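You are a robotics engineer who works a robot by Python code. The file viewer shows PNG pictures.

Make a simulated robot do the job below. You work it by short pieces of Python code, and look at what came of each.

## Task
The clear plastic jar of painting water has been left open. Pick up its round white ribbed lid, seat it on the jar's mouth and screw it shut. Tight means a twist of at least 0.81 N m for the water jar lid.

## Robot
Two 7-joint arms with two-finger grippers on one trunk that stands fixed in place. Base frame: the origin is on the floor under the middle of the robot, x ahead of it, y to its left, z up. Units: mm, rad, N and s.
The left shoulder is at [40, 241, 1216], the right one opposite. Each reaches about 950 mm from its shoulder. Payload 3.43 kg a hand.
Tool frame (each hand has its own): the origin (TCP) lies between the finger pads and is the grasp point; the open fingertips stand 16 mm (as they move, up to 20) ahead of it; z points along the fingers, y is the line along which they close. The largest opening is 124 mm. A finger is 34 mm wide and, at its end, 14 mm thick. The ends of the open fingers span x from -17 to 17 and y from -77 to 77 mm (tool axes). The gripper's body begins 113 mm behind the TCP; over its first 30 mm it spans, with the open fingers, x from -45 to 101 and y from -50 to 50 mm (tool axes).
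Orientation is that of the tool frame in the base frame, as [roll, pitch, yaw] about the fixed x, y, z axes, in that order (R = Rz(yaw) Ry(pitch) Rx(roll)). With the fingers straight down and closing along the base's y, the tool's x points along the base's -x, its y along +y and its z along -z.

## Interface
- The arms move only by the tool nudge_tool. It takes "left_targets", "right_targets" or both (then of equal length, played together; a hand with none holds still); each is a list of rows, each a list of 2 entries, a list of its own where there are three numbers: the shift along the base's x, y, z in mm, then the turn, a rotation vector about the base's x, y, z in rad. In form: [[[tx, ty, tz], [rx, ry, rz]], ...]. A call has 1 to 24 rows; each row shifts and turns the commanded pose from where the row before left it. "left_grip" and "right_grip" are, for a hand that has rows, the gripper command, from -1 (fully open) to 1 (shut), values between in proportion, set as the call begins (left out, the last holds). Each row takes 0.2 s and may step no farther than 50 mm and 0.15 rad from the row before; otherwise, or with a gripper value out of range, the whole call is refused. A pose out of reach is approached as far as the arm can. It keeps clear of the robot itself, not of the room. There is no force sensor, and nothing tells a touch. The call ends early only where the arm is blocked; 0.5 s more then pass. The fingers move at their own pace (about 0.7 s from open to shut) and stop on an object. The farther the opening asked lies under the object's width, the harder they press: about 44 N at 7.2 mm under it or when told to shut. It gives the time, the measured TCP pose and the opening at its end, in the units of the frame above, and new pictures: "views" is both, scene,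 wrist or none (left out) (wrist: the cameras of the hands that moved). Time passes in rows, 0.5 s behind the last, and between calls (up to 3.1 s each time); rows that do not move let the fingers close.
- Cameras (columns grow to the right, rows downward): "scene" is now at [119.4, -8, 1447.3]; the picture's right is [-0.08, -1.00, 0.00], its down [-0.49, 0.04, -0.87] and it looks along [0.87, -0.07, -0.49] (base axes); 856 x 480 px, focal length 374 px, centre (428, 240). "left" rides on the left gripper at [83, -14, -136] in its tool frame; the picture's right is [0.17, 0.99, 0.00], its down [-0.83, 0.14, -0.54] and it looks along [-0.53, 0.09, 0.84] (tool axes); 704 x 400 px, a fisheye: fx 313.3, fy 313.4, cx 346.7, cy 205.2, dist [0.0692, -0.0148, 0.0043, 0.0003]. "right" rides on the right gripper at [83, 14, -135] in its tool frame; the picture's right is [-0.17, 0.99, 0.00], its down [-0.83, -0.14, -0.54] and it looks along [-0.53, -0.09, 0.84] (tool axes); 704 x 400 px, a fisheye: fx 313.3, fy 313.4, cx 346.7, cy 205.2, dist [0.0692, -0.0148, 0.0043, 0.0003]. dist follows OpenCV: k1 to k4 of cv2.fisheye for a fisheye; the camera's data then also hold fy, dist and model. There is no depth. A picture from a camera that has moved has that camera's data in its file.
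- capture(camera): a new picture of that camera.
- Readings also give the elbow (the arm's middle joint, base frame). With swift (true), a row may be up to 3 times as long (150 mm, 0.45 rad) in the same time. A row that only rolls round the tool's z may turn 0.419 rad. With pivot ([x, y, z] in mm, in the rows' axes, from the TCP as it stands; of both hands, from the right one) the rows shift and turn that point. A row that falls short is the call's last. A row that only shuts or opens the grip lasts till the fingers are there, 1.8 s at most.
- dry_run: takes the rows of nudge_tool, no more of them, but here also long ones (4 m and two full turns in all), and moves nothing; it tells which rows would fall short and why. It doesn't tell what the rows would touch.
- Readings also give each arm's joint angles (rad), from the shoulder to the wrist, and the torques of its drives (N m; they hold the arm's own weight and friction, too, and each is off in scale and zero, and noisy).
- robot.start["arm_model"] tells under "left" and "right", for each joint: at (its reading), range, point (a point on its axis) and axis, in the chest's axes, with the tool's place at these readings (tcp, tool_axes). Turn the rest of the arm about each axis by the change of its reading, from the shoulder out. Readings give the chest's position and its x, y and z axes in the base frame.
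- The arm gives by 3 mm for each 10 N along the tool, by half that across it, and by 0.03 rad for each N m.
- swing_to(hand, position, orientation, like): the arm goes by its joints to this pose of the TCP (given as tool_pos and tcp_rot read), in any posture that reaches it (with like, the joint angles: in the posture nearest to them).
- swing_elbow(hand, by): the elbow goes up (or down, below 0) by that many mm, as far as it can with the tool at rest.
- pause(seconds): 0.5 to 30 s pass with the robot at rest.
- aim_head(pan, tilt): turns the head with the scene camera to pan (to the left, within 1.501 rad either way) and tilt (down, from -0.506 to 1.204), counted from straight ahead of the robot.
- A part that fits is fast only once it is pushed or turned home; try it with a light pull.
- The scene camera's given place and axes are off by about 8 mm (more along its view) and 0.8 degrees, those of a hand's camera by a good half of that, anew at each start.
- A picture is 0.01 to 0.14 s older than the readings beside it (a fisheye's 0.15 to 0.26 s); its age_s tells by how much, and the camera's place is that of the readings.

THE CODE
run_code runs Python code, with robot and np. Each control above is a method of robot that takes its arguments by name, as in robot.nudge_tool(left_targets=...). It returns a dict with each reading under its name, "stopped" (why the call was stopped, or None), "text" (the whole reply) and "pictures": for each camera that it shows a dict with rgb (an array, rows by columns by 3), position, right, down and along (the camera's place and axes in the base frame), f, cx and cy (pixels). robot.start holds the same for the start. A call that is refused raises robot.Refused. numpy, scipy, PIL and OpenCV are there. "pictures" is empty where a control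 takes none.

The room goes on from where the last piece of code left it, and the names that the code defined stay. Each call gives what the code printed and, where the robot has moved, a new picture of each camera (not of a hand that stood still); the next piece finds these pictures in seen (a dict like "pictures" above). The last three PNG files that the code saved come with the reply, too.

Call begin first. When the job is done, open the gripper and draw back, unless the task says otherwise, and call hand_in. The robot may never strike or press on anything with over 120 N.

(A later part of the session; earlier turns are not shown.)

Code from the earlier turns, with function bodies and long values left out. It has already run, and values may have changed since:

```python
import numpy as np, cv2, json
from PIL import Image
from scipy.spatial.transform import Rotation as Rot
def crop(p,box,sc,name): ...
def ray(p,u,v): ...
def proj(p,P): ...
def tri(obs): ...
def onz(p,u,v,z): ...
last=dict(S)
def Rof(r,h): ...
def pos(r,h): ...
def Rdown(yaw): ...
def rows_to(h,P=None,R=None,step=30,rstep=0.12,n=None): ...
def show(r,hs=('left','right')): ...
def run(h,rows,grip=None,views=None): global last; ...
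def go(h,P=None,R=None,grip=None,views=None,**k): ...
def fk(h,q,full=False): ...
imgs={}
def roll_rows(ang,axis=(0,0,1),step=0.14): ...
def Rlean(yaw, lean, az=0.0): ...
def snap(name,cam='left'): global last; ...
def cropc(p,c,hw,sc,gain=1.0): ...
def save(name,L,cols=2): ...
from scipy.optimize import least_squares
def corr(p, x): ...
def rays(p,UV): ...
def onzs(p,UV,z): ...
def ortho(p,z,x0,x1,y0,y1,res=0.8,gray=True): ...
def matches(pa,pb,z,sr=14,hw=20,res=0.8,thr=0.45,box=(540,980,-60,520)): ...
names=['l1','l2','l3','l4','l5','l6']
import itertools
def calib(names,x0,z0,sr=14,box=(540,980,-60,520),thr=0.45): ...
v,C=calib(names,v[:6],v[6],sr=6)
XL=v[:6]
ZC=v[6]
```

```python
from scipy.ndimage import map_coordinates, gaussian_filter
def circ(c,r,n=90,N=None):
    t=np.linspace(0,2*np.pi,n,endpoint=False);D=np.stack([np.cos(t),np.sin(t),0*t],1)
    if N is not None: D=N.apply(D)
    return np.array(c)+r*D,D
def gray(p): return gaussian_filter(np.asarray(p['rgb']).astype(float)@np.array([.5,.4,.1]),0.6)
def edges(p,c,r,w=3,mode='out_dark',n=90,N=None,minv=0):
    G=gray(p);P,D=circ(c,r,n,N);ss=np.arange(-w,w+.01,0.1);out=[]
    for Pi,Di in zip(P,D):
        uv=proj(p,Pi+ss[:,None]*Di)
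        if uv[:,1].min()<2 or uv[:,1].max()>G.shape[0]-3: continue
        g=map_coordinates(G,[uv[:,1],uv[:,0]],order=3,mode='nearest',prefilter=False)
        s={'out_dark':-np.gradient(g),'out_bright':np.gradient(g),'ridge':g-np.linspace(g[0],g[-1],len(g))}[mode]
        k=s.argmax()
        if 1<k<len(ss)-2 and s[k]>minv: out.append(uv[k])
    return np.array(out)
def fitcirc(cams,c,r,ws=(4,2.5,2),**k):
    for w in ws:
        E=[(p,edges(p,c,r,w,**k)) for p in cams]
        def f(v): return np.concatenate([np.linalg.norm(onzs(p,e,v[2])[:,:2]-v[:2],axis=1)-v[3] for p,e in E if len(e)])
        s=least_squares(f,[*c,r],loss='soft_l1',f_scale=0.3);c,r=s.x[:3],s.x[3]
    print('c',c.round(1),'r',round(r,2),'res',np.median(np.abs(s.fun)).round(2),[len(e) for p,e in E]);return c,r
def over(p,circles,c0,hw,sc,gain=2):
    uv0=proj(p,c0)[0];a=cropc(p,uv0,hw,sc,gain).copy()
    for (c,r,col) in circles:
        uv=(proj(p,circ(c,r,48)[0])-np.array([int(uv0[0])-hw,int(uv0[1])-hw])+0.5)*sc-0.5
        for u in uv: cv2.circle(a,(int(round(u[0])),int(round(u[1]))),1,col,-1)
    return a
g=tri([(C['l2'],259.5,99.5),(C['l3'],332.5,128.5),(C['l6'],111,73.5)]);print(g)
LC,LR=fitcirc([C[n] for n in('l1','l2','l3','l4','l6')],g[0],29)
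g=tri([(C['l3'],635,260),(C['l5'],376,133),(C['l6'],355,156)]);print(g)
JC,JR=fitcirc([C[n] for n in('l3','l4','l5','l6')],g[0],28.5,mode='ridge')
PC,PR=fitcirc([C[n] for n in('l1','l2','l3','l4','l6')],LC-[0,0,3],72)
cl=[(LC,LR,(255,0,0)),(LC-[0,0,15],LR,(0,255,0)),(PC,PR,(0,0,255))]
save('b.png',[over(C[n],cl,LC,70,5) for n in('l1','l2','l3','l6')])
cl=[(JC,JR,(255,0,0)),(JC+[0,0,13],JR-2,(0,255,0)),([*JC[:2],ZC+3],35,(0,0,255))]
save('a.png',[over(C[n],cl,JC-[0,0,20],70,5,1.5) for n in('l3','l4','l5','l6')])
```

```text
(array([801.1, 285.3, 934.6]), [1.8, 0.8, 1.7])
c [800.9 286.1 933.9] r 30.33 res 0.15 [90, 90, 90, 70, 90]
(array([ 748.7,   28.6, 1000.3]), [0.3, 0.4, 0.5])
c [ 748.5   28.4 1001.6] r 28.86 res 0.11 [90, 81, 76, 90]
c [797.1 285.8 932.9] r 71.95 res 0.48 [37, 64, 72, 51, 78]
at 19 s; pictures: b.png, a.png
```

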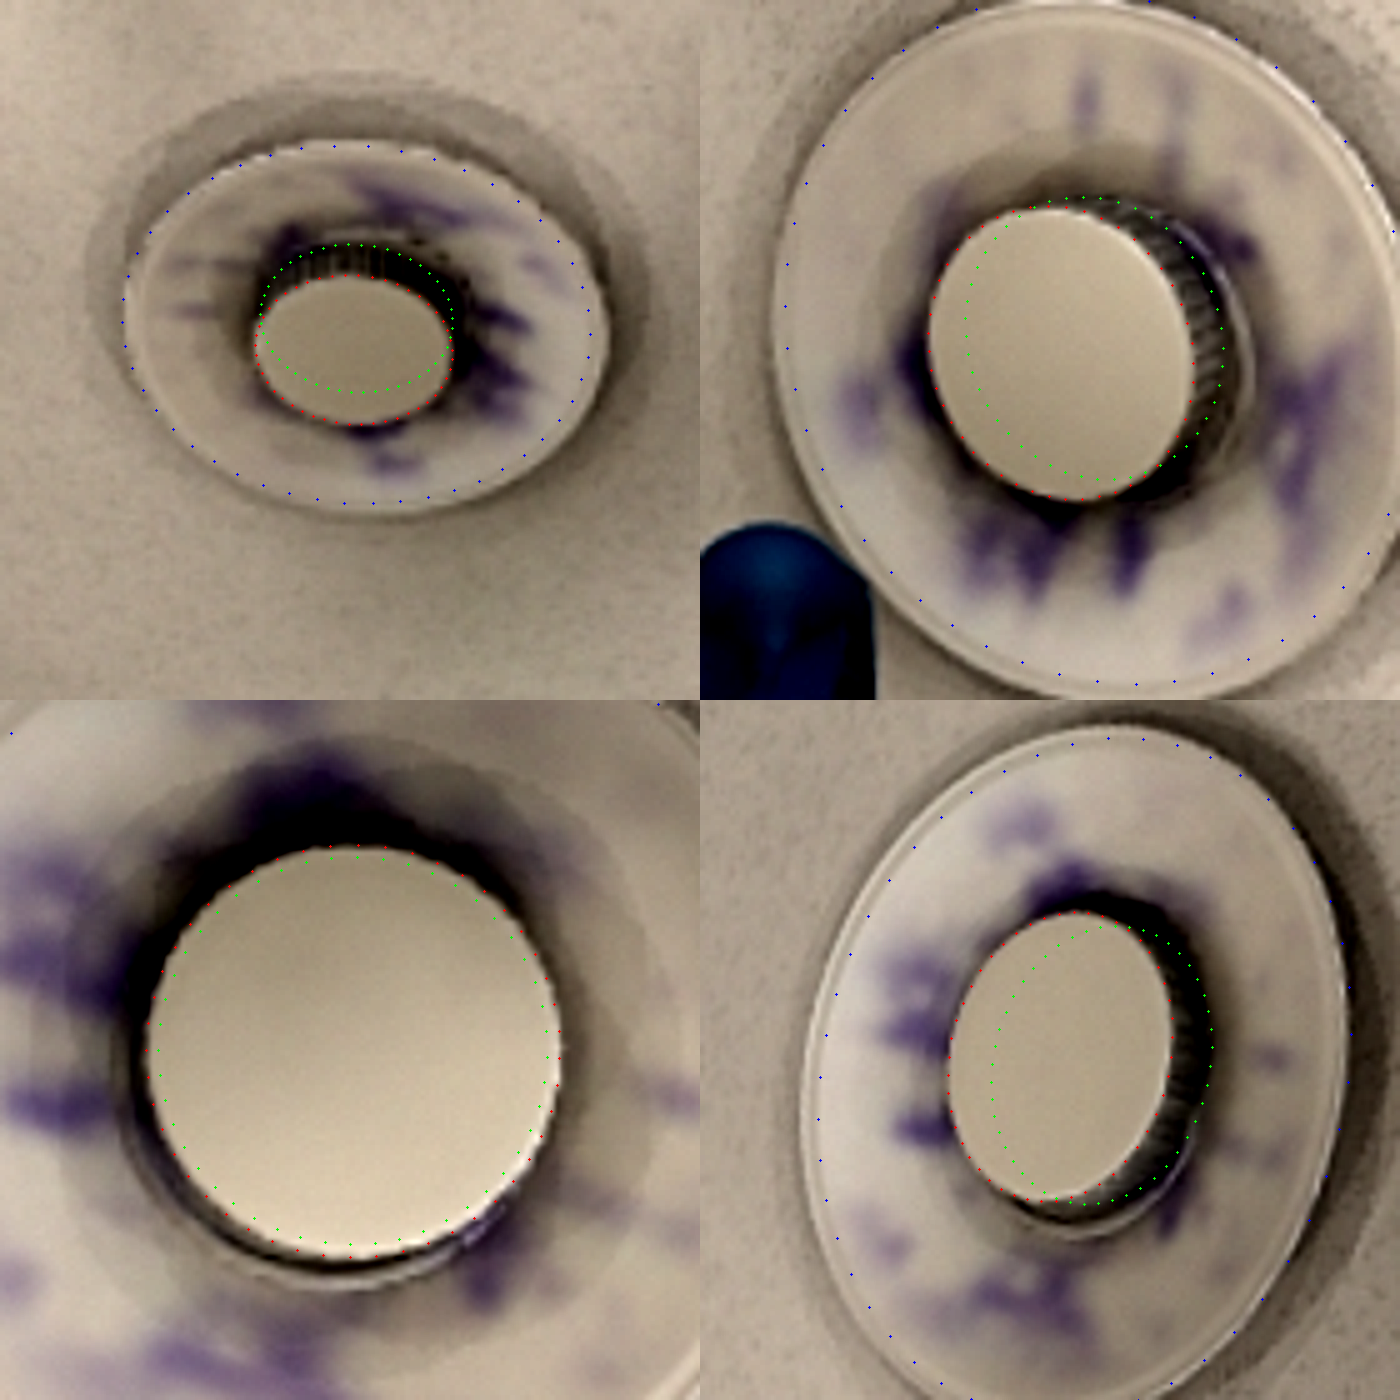

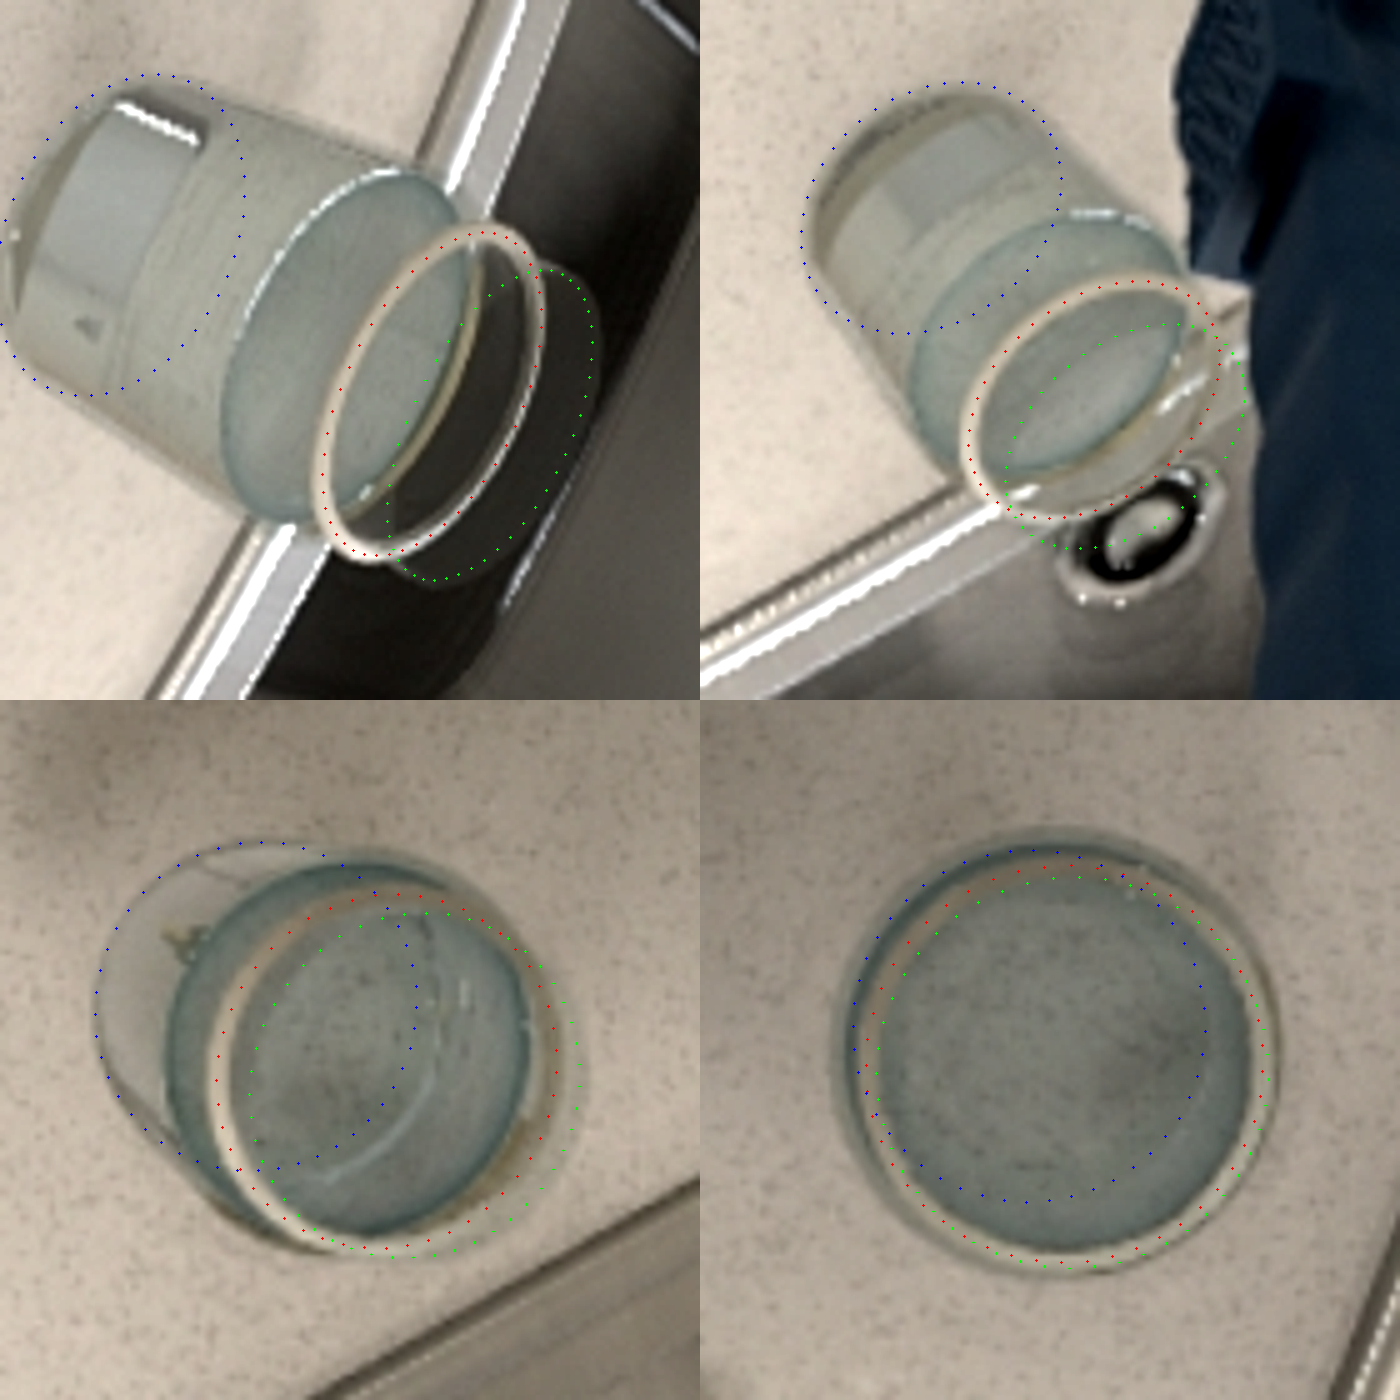

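```python
r=go('left',[640,150,1150],Rlean(np.pi,0.2)); snap('l7')
r=go('left',[420,130,1220],Rlean(np.pi,0.0),grip=0.0); show(r,['left']); snap('l8'); snap('s2','scene')
uv=proj(imgs['s2'],pos(last,'left'))[0]
save('a.png',[cropc(imgs['s2'],uv+[0,-30],110,5,1.8)],1)
uv=proj(imgs['s2'],pos(last,'right'))[0]
save('b.png',[cropc(imgs['s2'],uv+[0,-30],110,5,1.8)],1)
```

```text
left t 23.9 [418.6, 128.4, 1218.3] [3.137, -0.004, 0.002] w 62.5 
   q [2.429, 0.595, -1.925, 1.873, -1.463, 1.871, 0.546] 
   tau [15.25, -2.99, 7.95, -6.5, 0.25, 0.11, 0.06] elbow [257.2, 422.2, 1450.2]
at 25 s; pictures: scene, left, a.png, b.png
```

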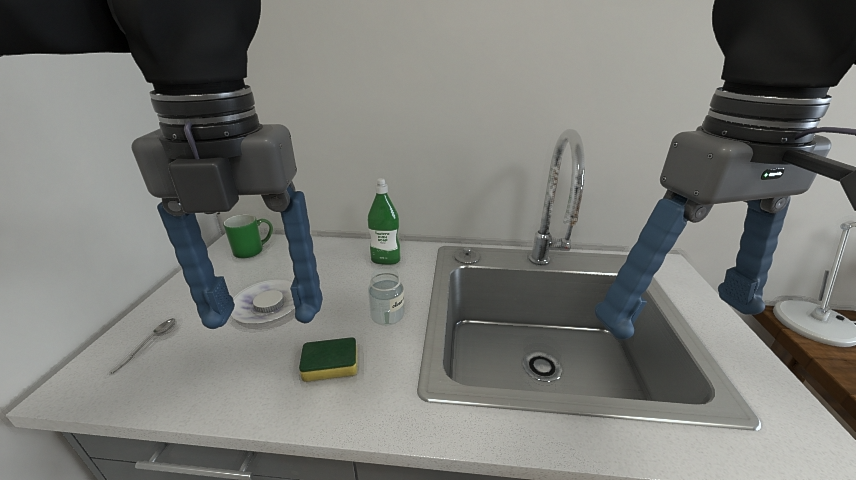

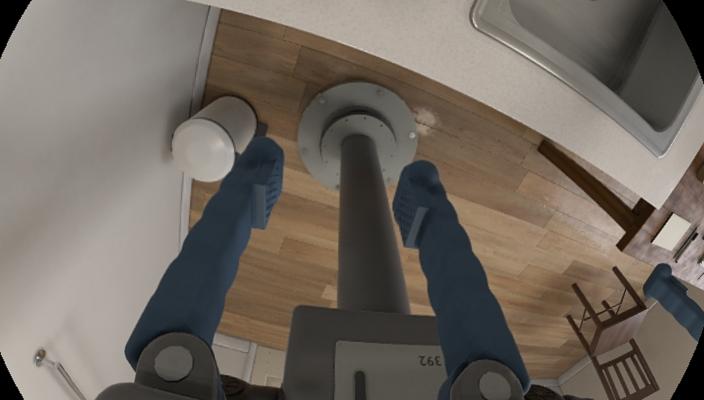

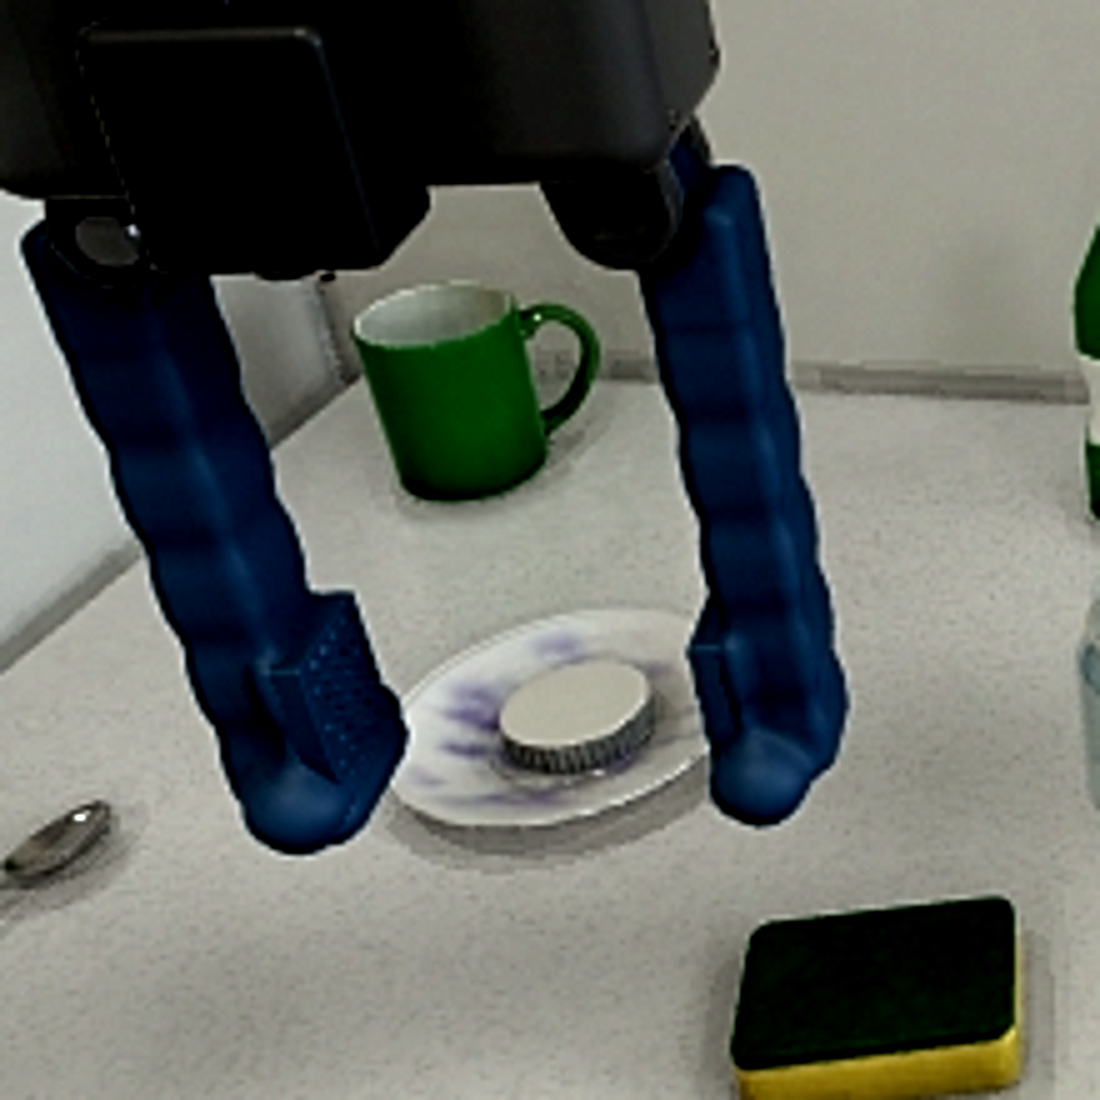

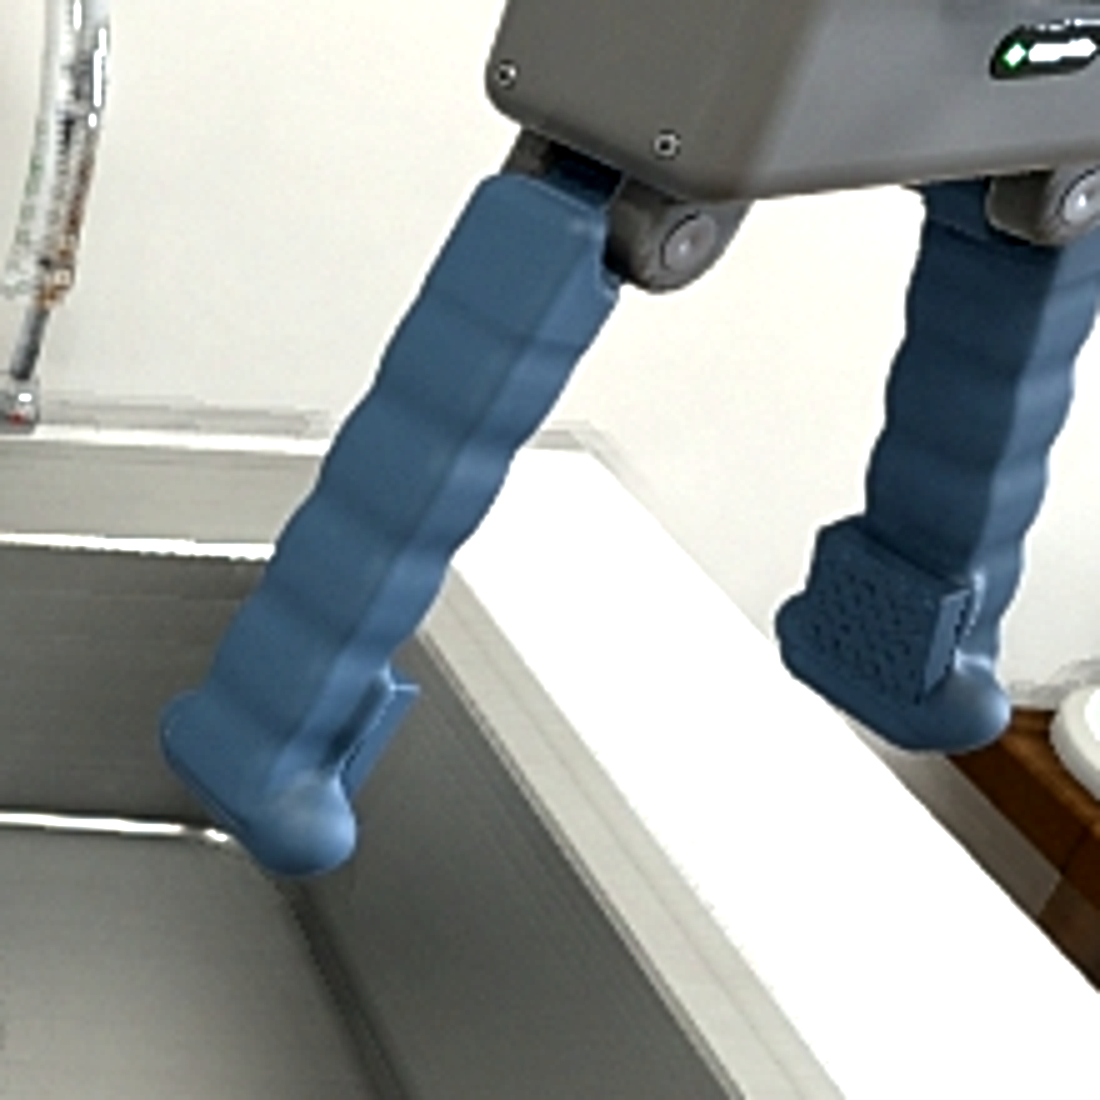

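```python
def toolplane(p,x,res=0.2,yr=(-85,85),zr=(-50,40)):
    ys=np.arange(*yr,res);zs=np.arange(*zr,res);Z,Y=np.meshgrid(zs,ys,indexing='ij')
    Pt=np.stack([np.full(Y.size,x),Y.ravel(),Z.ravel()],1)
    uv=proj(p,p['R'].apply(Pt)+p['tcp']).astype('float32')
    a=cv2.remap(np.asarray(p['rgb']),uv[:,0].reshape(Y.shape),uv[:,1].reshape(Y.shape),cv2.INTER_CUBIC)
    a=np.clip(255*(a/160.)**0.8,0,255).astype('uint8')
    for y in range(-80,81,10):
        for z in range(-40,31,10):
            cv2.circle(a,(int((y-yr[0])/res),int((z-zr[0])/res)),2 if (y==0 or z==0) else 1,(255,0,0),-1)
    return a
save('a.png',[toolplane(corr(imgs['l8'],XL),12,0.15),toolplane(corr(imgs['l7'],XL),12,0.15)],1)
```

```text
at 25 s; pictures: a.png
```

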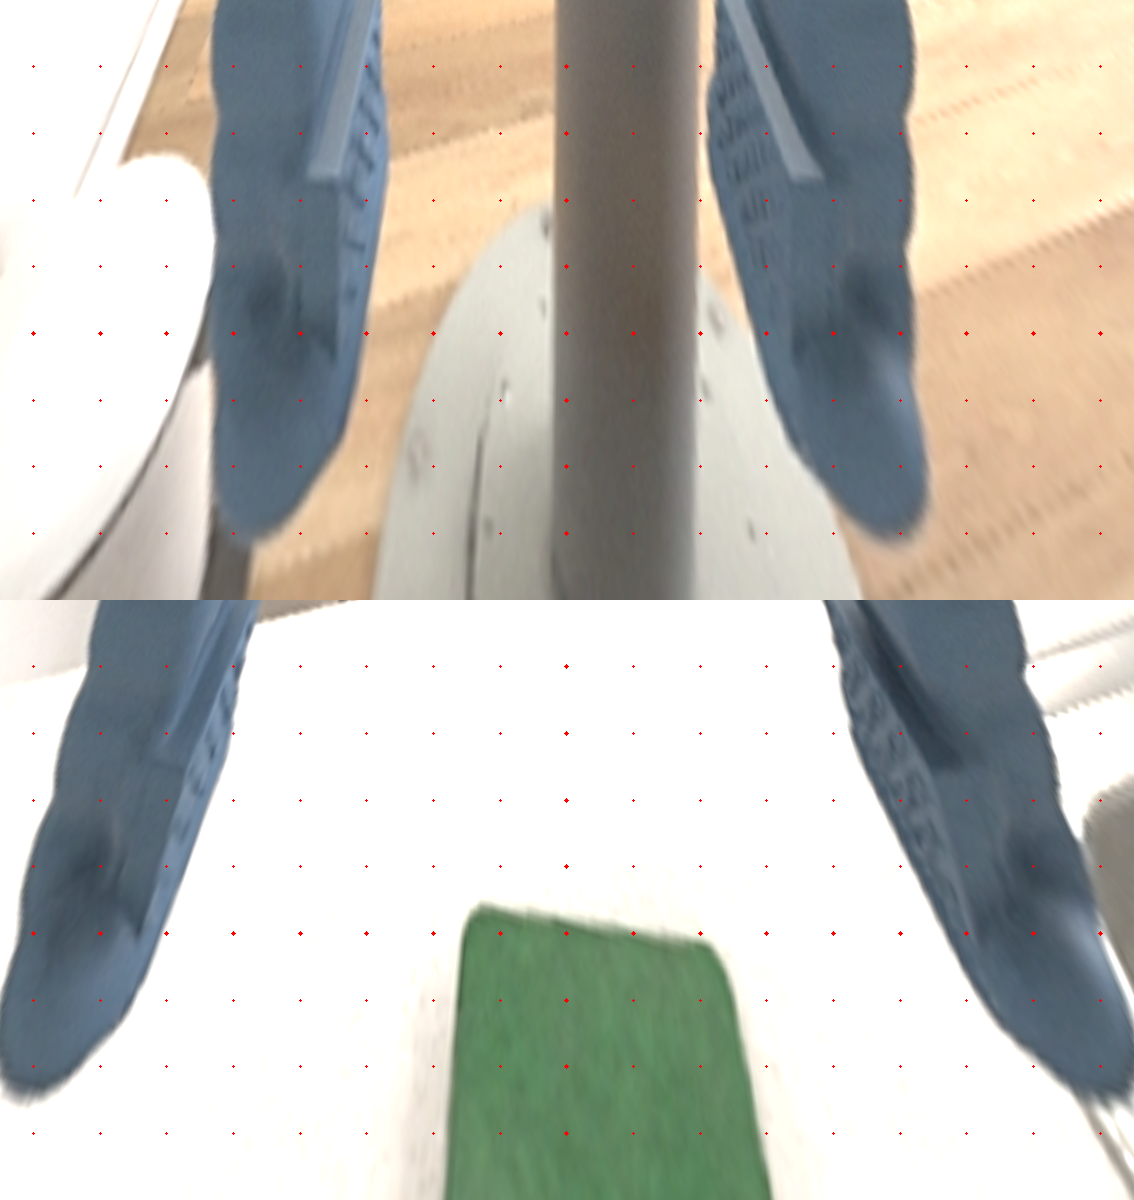

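```python
r=go('left',[340,20,1345],Rlean(np.pi,-0.2)); show(r,['left'])
r=robot.aim_head(pan=0.1,tilt=0.35); last=r
snap('l9'); p=snap('s3','scene'); p['tcp']=pos(last,'left');p['R']=Rof(last,'left')
print(p['R'].inv().apply(p['position']-p['tcp']))
uv=proj(p,pos(last,'left'))[0]
save('a.png',[cropc(p,uv+[0,-20],110,5,1)],1)
save('b.png',[toolplane(p,0,0.15)],1)
```

```text
left t 26.9 [341.6, 21.9, 1346.4] [-3.137, 0.2, 0.003] w 62.5 
   q [2.555, 0.278, -1.819, 1.496, -1.265, 2.255, 0.391] 
   tau [14.63, 1.93, 5.75, -7.51, 0.3, 0.28, 0.11] elbow [248.0, 313.0, 1512.5]
[-238.56727991   11.01470585  -71.23516838]
at 29 s; pictures: scene, left, a.png, b.png
```

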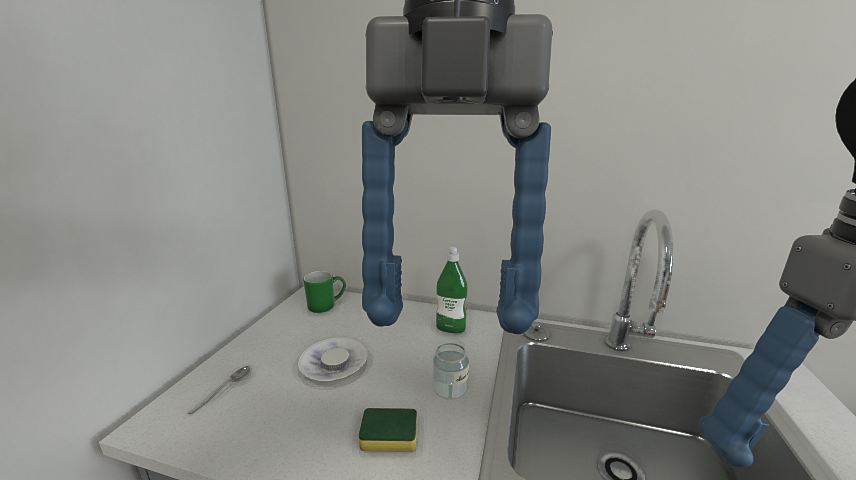

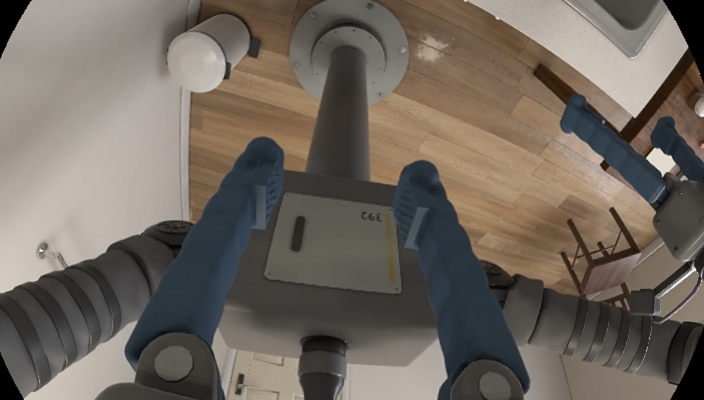

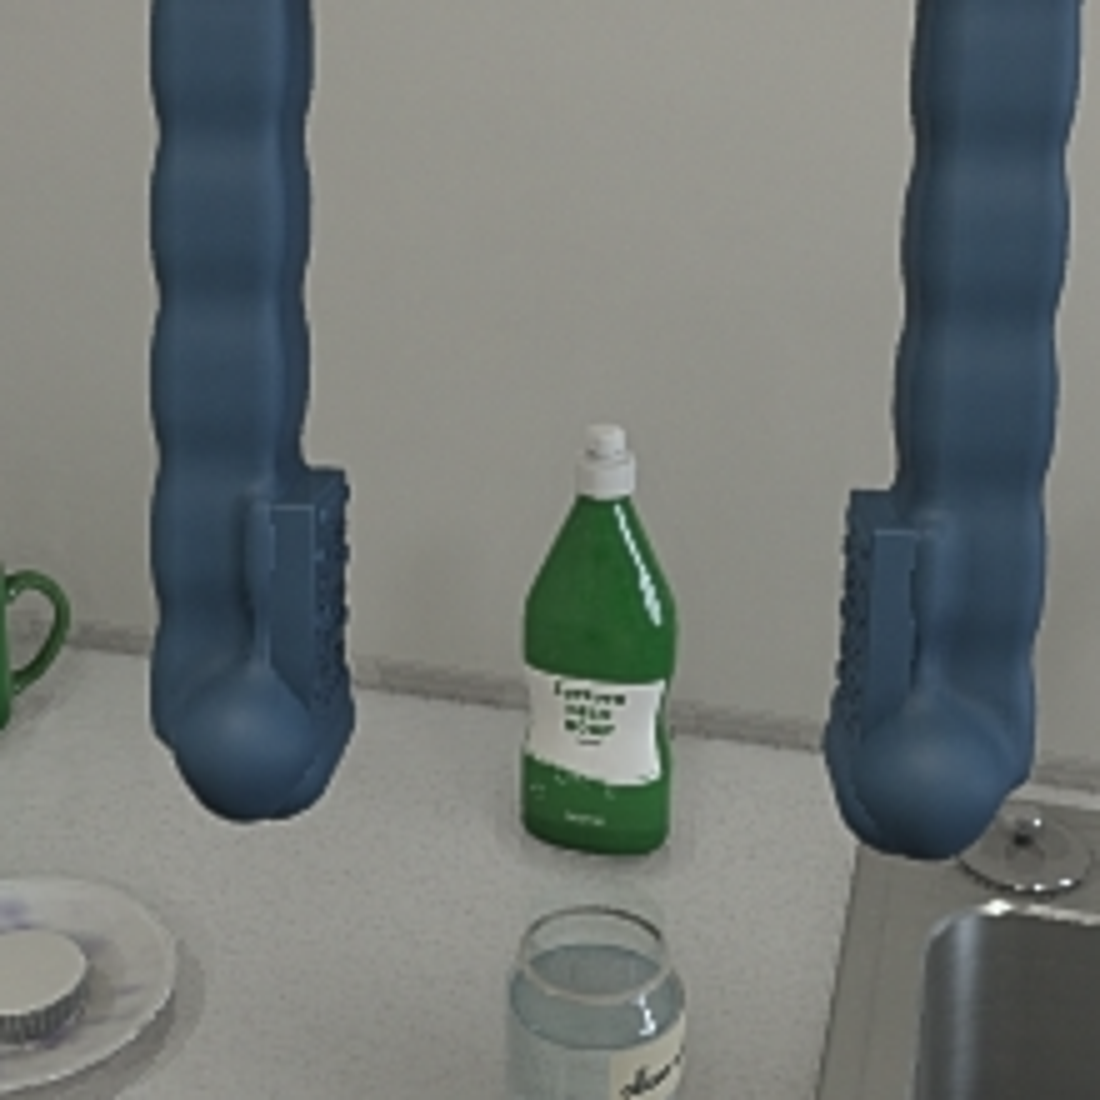

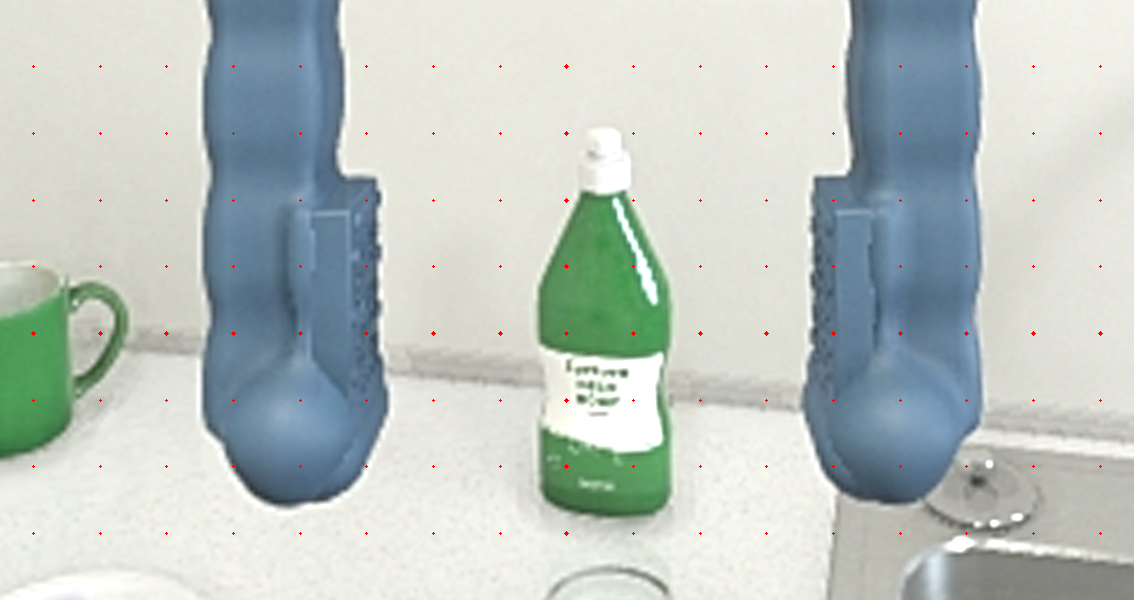

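```python
r=go('left',[600,260,1150],Rlean(np.pi,0.1),grip=-1)
r=robot.aim_head(pan=0.1,tilt=0.65); last=r
print('sponge',tri([(C['l6'],278,293),(C['l5'],131,123),(C['l4'],274,308)]),tri([(C['l6'],280,238),(C['l5'],168,75),(C['l4'],309,272)]))
print('sponge',[onz(C['l4'],*u,940) for u in[(274,308),(309,272),(245,224),(211,263)]])
print('sink',[onz(C['l6'],*u,915) for u in[(367,328),(430,170),(490,0)]])
print('faucet',tri([(C['l6'],650,74),(C['l5'],560,243)]),'soap',onz(C['l4'],510,130,915))
def Rside(az,pit):
    z=np.array([np.cos(az)*np.cos(pit),np.sin(az)*np.cos(pit),-np.sin(pit)]);x=np.array([np.cos(az)*np.sin(pit),np.sin(az)*np.sin(pit),np.cos(pit)])
    return Rot.from_matrix(np.stack([x,np.cross(z,x),z],1))
AZ,PIT=0.8,0.24
RS=Rside(AZ,PIT); dirh=np.array([np.cos(AZ),np.sin(AZ),0])
G=np.array([JC[0],JC[1],955.])
R1=Rdown(np.pi+AZ); Pm=np.array([480,-260,1150.]); Ppre=G-dirh*130+[0,0,60]
rows=[[[0,0,0],[0,0,(np.pi+AZ-0.147)/2]]]*2+[[(Pm-pos(last,'right')).tolist(),[0,0,0]],[(Ppre-Pm).tolist(),(RS*R1.inv()).as_rotvec().tolist()],[(G-Ppre).tolist(),[0,0,0]],[[-90,-10,0],[0,0,0]]]
print(robot.dry_run(right_targets=rows)['text'])
```

```text
sponge (array([ 623.9,  117.4, 1005.5]), [43.6, 41.2, 5.1]) (array([ 669.4,  121.4, 1002.2]), [45.4, 43.1, 6.0])
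sponge [array([592.9,  80.8, 940. ]), array([654.1,  89. , 940. ]), array([645.6, 178.1, 940. ]), array([588.3, 171.4, 940. ])]
sink [array([542.8, -25.6, 915. ]), array([739.3, -58.9, 915. ]), array([934.9, -97. , 915. ])]
faucet (array([ 927. , -354.1,  930.4]), [1.4, 1.4]) soap [957.7  41.6 915. ]
right hand would fall short: row 1, 2 (row 1: joint 7 at its end (1 is at the shoulder); short by 0.0 mm and 1.885 rad; another posture of the arm reaches the last pose)
at 34 s; pictures: scene, left
```

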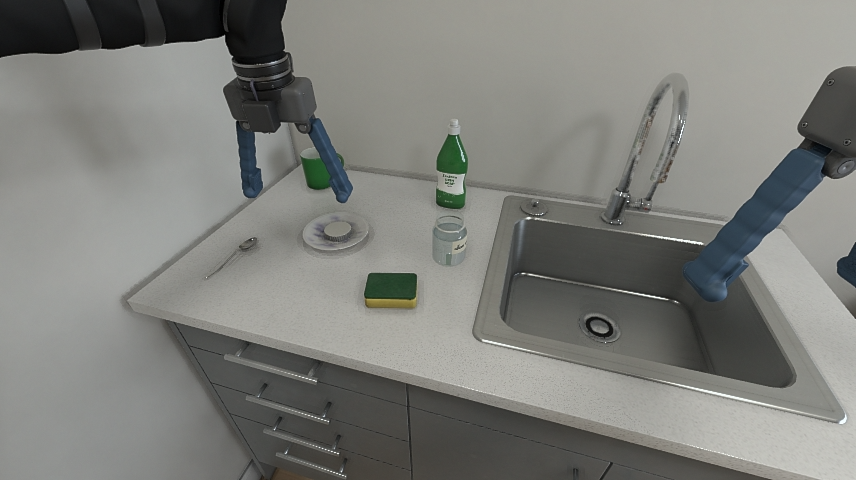

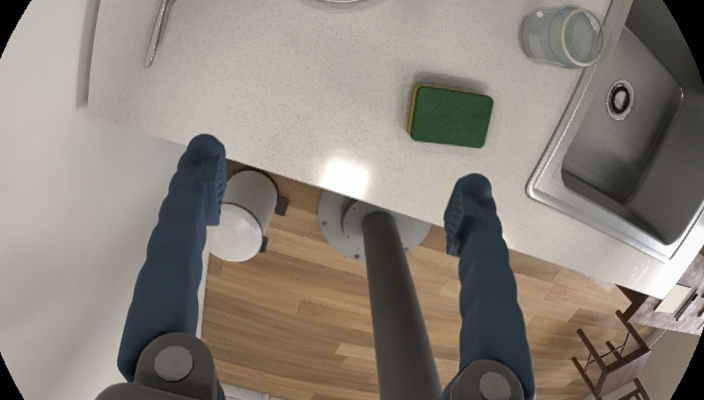

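```python
a0=-(np.pi-AZ+0.147)
rows=[[[0,0,0],[0,0,a0/2]]]*2+[[(Pm-pos(last,'right')).tolist(),[0,0,0]],[(Ppre-Pm).tolist(),(RS*R1.inv()).as_rotvec().tolist()],[(G-Ppre).tolist(),[0,0,0]],[[-90,-10,0],[0,0,0]]]
t=robot.dry_run(right_targets=rows)['text'];print(t)
if 'every row' in t:
    run('right',roll_rows(a0,step=0.25))
    go('right',Pm,R1); snap('r2','right')
    r=go('right',Ppre+[0,0,40],RS,rstep=0.1); show(r,['right']); snap('r3','right')
```

```text
every row is in reach
right t 42.0 [659.9, -64.4, 1054.6] [3.133, -1.333, 0.806] w 123.8 
   q [1.19, 0.855, -1.37, 1.876, -2.632, 0.347, 0.646] 
   tau [19.03, 1.94, 12.03, 4.49, -0.33, -0.72, -0.11] elbow [284.9, -498.2, 1123.4]
at 43 s; pictures: scene, right
```

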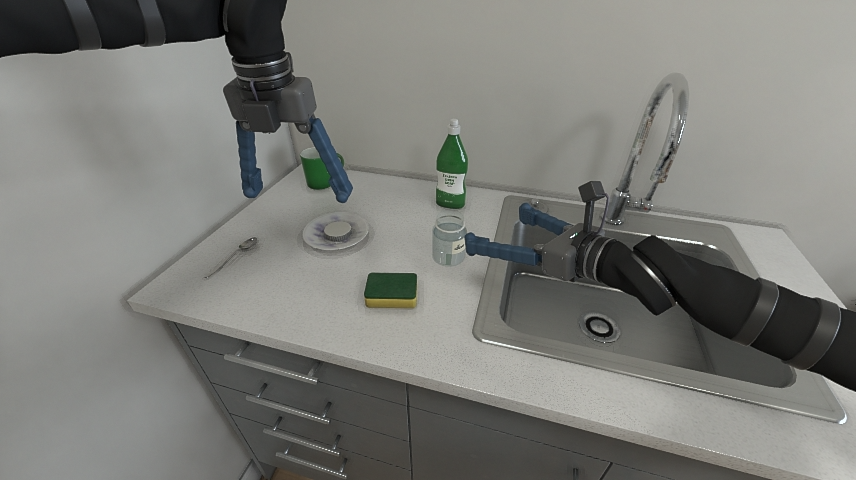

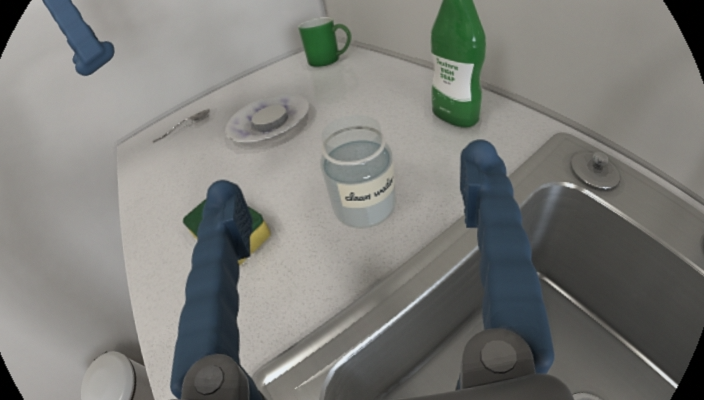

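```python
AZ,PIT=1.2,0.24
RS=Rside(AZ,PIT); dirh=np.array([np.cos(AZ),np.sin(AZ),0])
r=go('right',G-dirh*120+[0,0,80],RS,rstep=0.08); show(r,['right']); snap('r4','right')
r=go('right',G-dirh*90+[0,0,20],RS,step=15); show(r,['right']); snap('r5','right')
rows=[[(G-pos(last,'right')).tolist(),[0,0,0]],[[-85,-10,0],[0,0,0]]]
print(robot.dry_run(right_targets=rows)['text'])
cl=[(JC,JR,(255,0,0)),(JC+[0,0,13],JR-2,(0,255,0)),([*JC[:2],ZC+3],33,(0,0,255))]
save('a.png',[over(imgs[n],cl,JC-[0,0,35],100,4,1.5) for n in('r4','r5')])
```

```text
right t 44.3 [702.5, -85.2, 1035.8] [-3.116, -1.333, 1.175] w 123.8 
   q [1.773, 0.599, -2.325, 1.306, -2.239, -0.798, 1.199] 
   tau [23.02, -1.22, 9.68, -4.58, 0.52, -0.34, -0.07] elbow [352.2, -429.8, 1258.4]
right t 46.3 [718.0, -53.4, 974.6] [3.131, -1.335, 1.215] w 123.8 
   q [1.611, 0.497, -2.271, 1.154, -2.204, -0.819, 1.127] 
   tau [24.87, -0.33, 8.76, -3.62, 0.59, -0.42, -0.03] elbow [373.8, -396.6, 1209.1]
every row is in reach
at 47 s; pictures: scene, right, a.png
```

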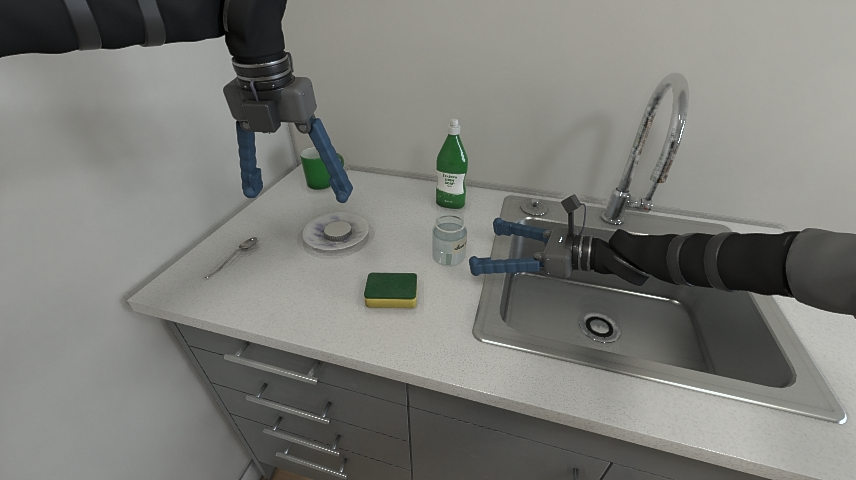

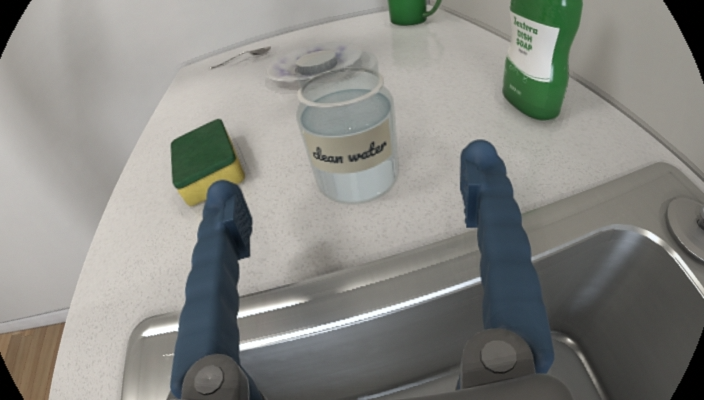

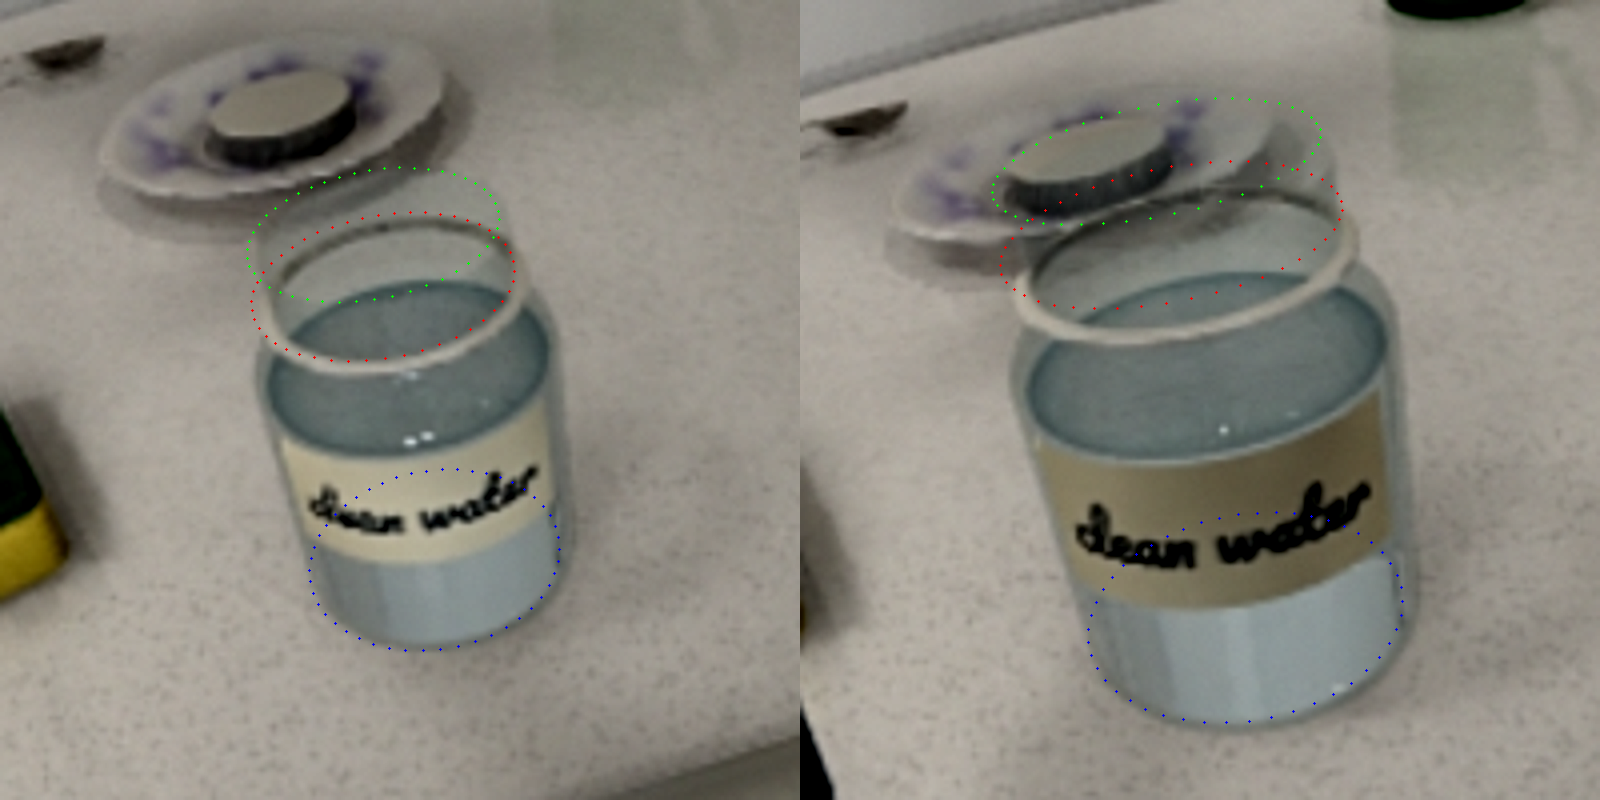

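```python
def fitone(p,c,r,ws=(6,3,2),fixr=False,**k):
    # fit centre xyz with known radius in one view
    c=np.array(c,float)
    for w in ws:
        e=edges(p,c,r,w,**k)
        s=least_squares(lambda v:np.linalg.norm(onzs(p,e,v[2])[:,:2]-v[:2],axis=1)-r,c,loss='soft_l1',f_scale=0.3);c=s.x
    return c
# hand-picked ring centres from the overlay
def uvc(p,c0,hw,sc,x,y):
    uv0=proj(p,c0)[0];return np.array([int(uv0[0])-hw+(x+.5)/sc-.5,int(uv0[1])-hw+(y+.5)/sc-.5])
E={'r4':[uvc(imgs['r4'],JC-[0,0,35],100,4,*a) for a in[(263,322),(290,357),(340,369),(400,366),(460,349),(510,310),(523,280),(500,240),(420,223),(340,237),(285,275)]],
   'r5':[uvc(imgs['r5'],JC-[0,0,35],100,4,*a) for a in[(217,290),(245,324),(310,338),(400,330),(480,304),(540,265),(553,240),(520,200),(440,188),(340,205),(250,250)]]}
def f(x):
    r=[]
    for n,e in E.items():
        r.append((np.linalg.norm(onzs(corr(imgs[n],x),np.array(e),JC[2])[:,:2]-JC[:2],axis=1)-JR)/1.0)
    r.append((proj(corr(imgs['r4'],x),LC)[0]-uvc(imgs['r4'],JC-[0,0,35],100,4,279,104))/0.7)
    return np.concatenate(r+[x[:3]/4,x[3:]/0.008])
s=least_squares(f,np.zeros(6),x_scale=[1,1,1,.003,.003,.003]);XR=s.x;print(XR.round(4),s.fun.round(1))
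save('a.png',[toolplane(corr(imgs['r5'],XR),17,0.15),toolplane(corr(imgs['l7'],XL),17,0.15)],1)
cl=[(JC,JR,(255,0,0)),(JC+[0,0,13],JR-2,(0,255,0)),([*JC[:2],ZC+3],33,(0,0,255)),([*JC[:2],975],35,(255,255,0))]
save('b.png',[over(corr(imgs[n],XR),cl,JC-[0,0,35],100,4,1.5) for n in('r3','r5')])
```

```text
[ -2.2153  -3.636  -11.0652  -0.0125  -0.0021   0.0035] [ 1.   0.9 -0.3 -0.9 -0.4 -0.2  0.6  1.2  0.3  1.  -0.   1.   0.4  0.2 -0.  -0.3  0.3  0.6  0.3 -0.4 -1.5 -1.  -0.   0.3 -0.6 -0.9 -2.8 -1.6 -0.3  0.4]
at 47 s; pictures: a.png, b.png
```

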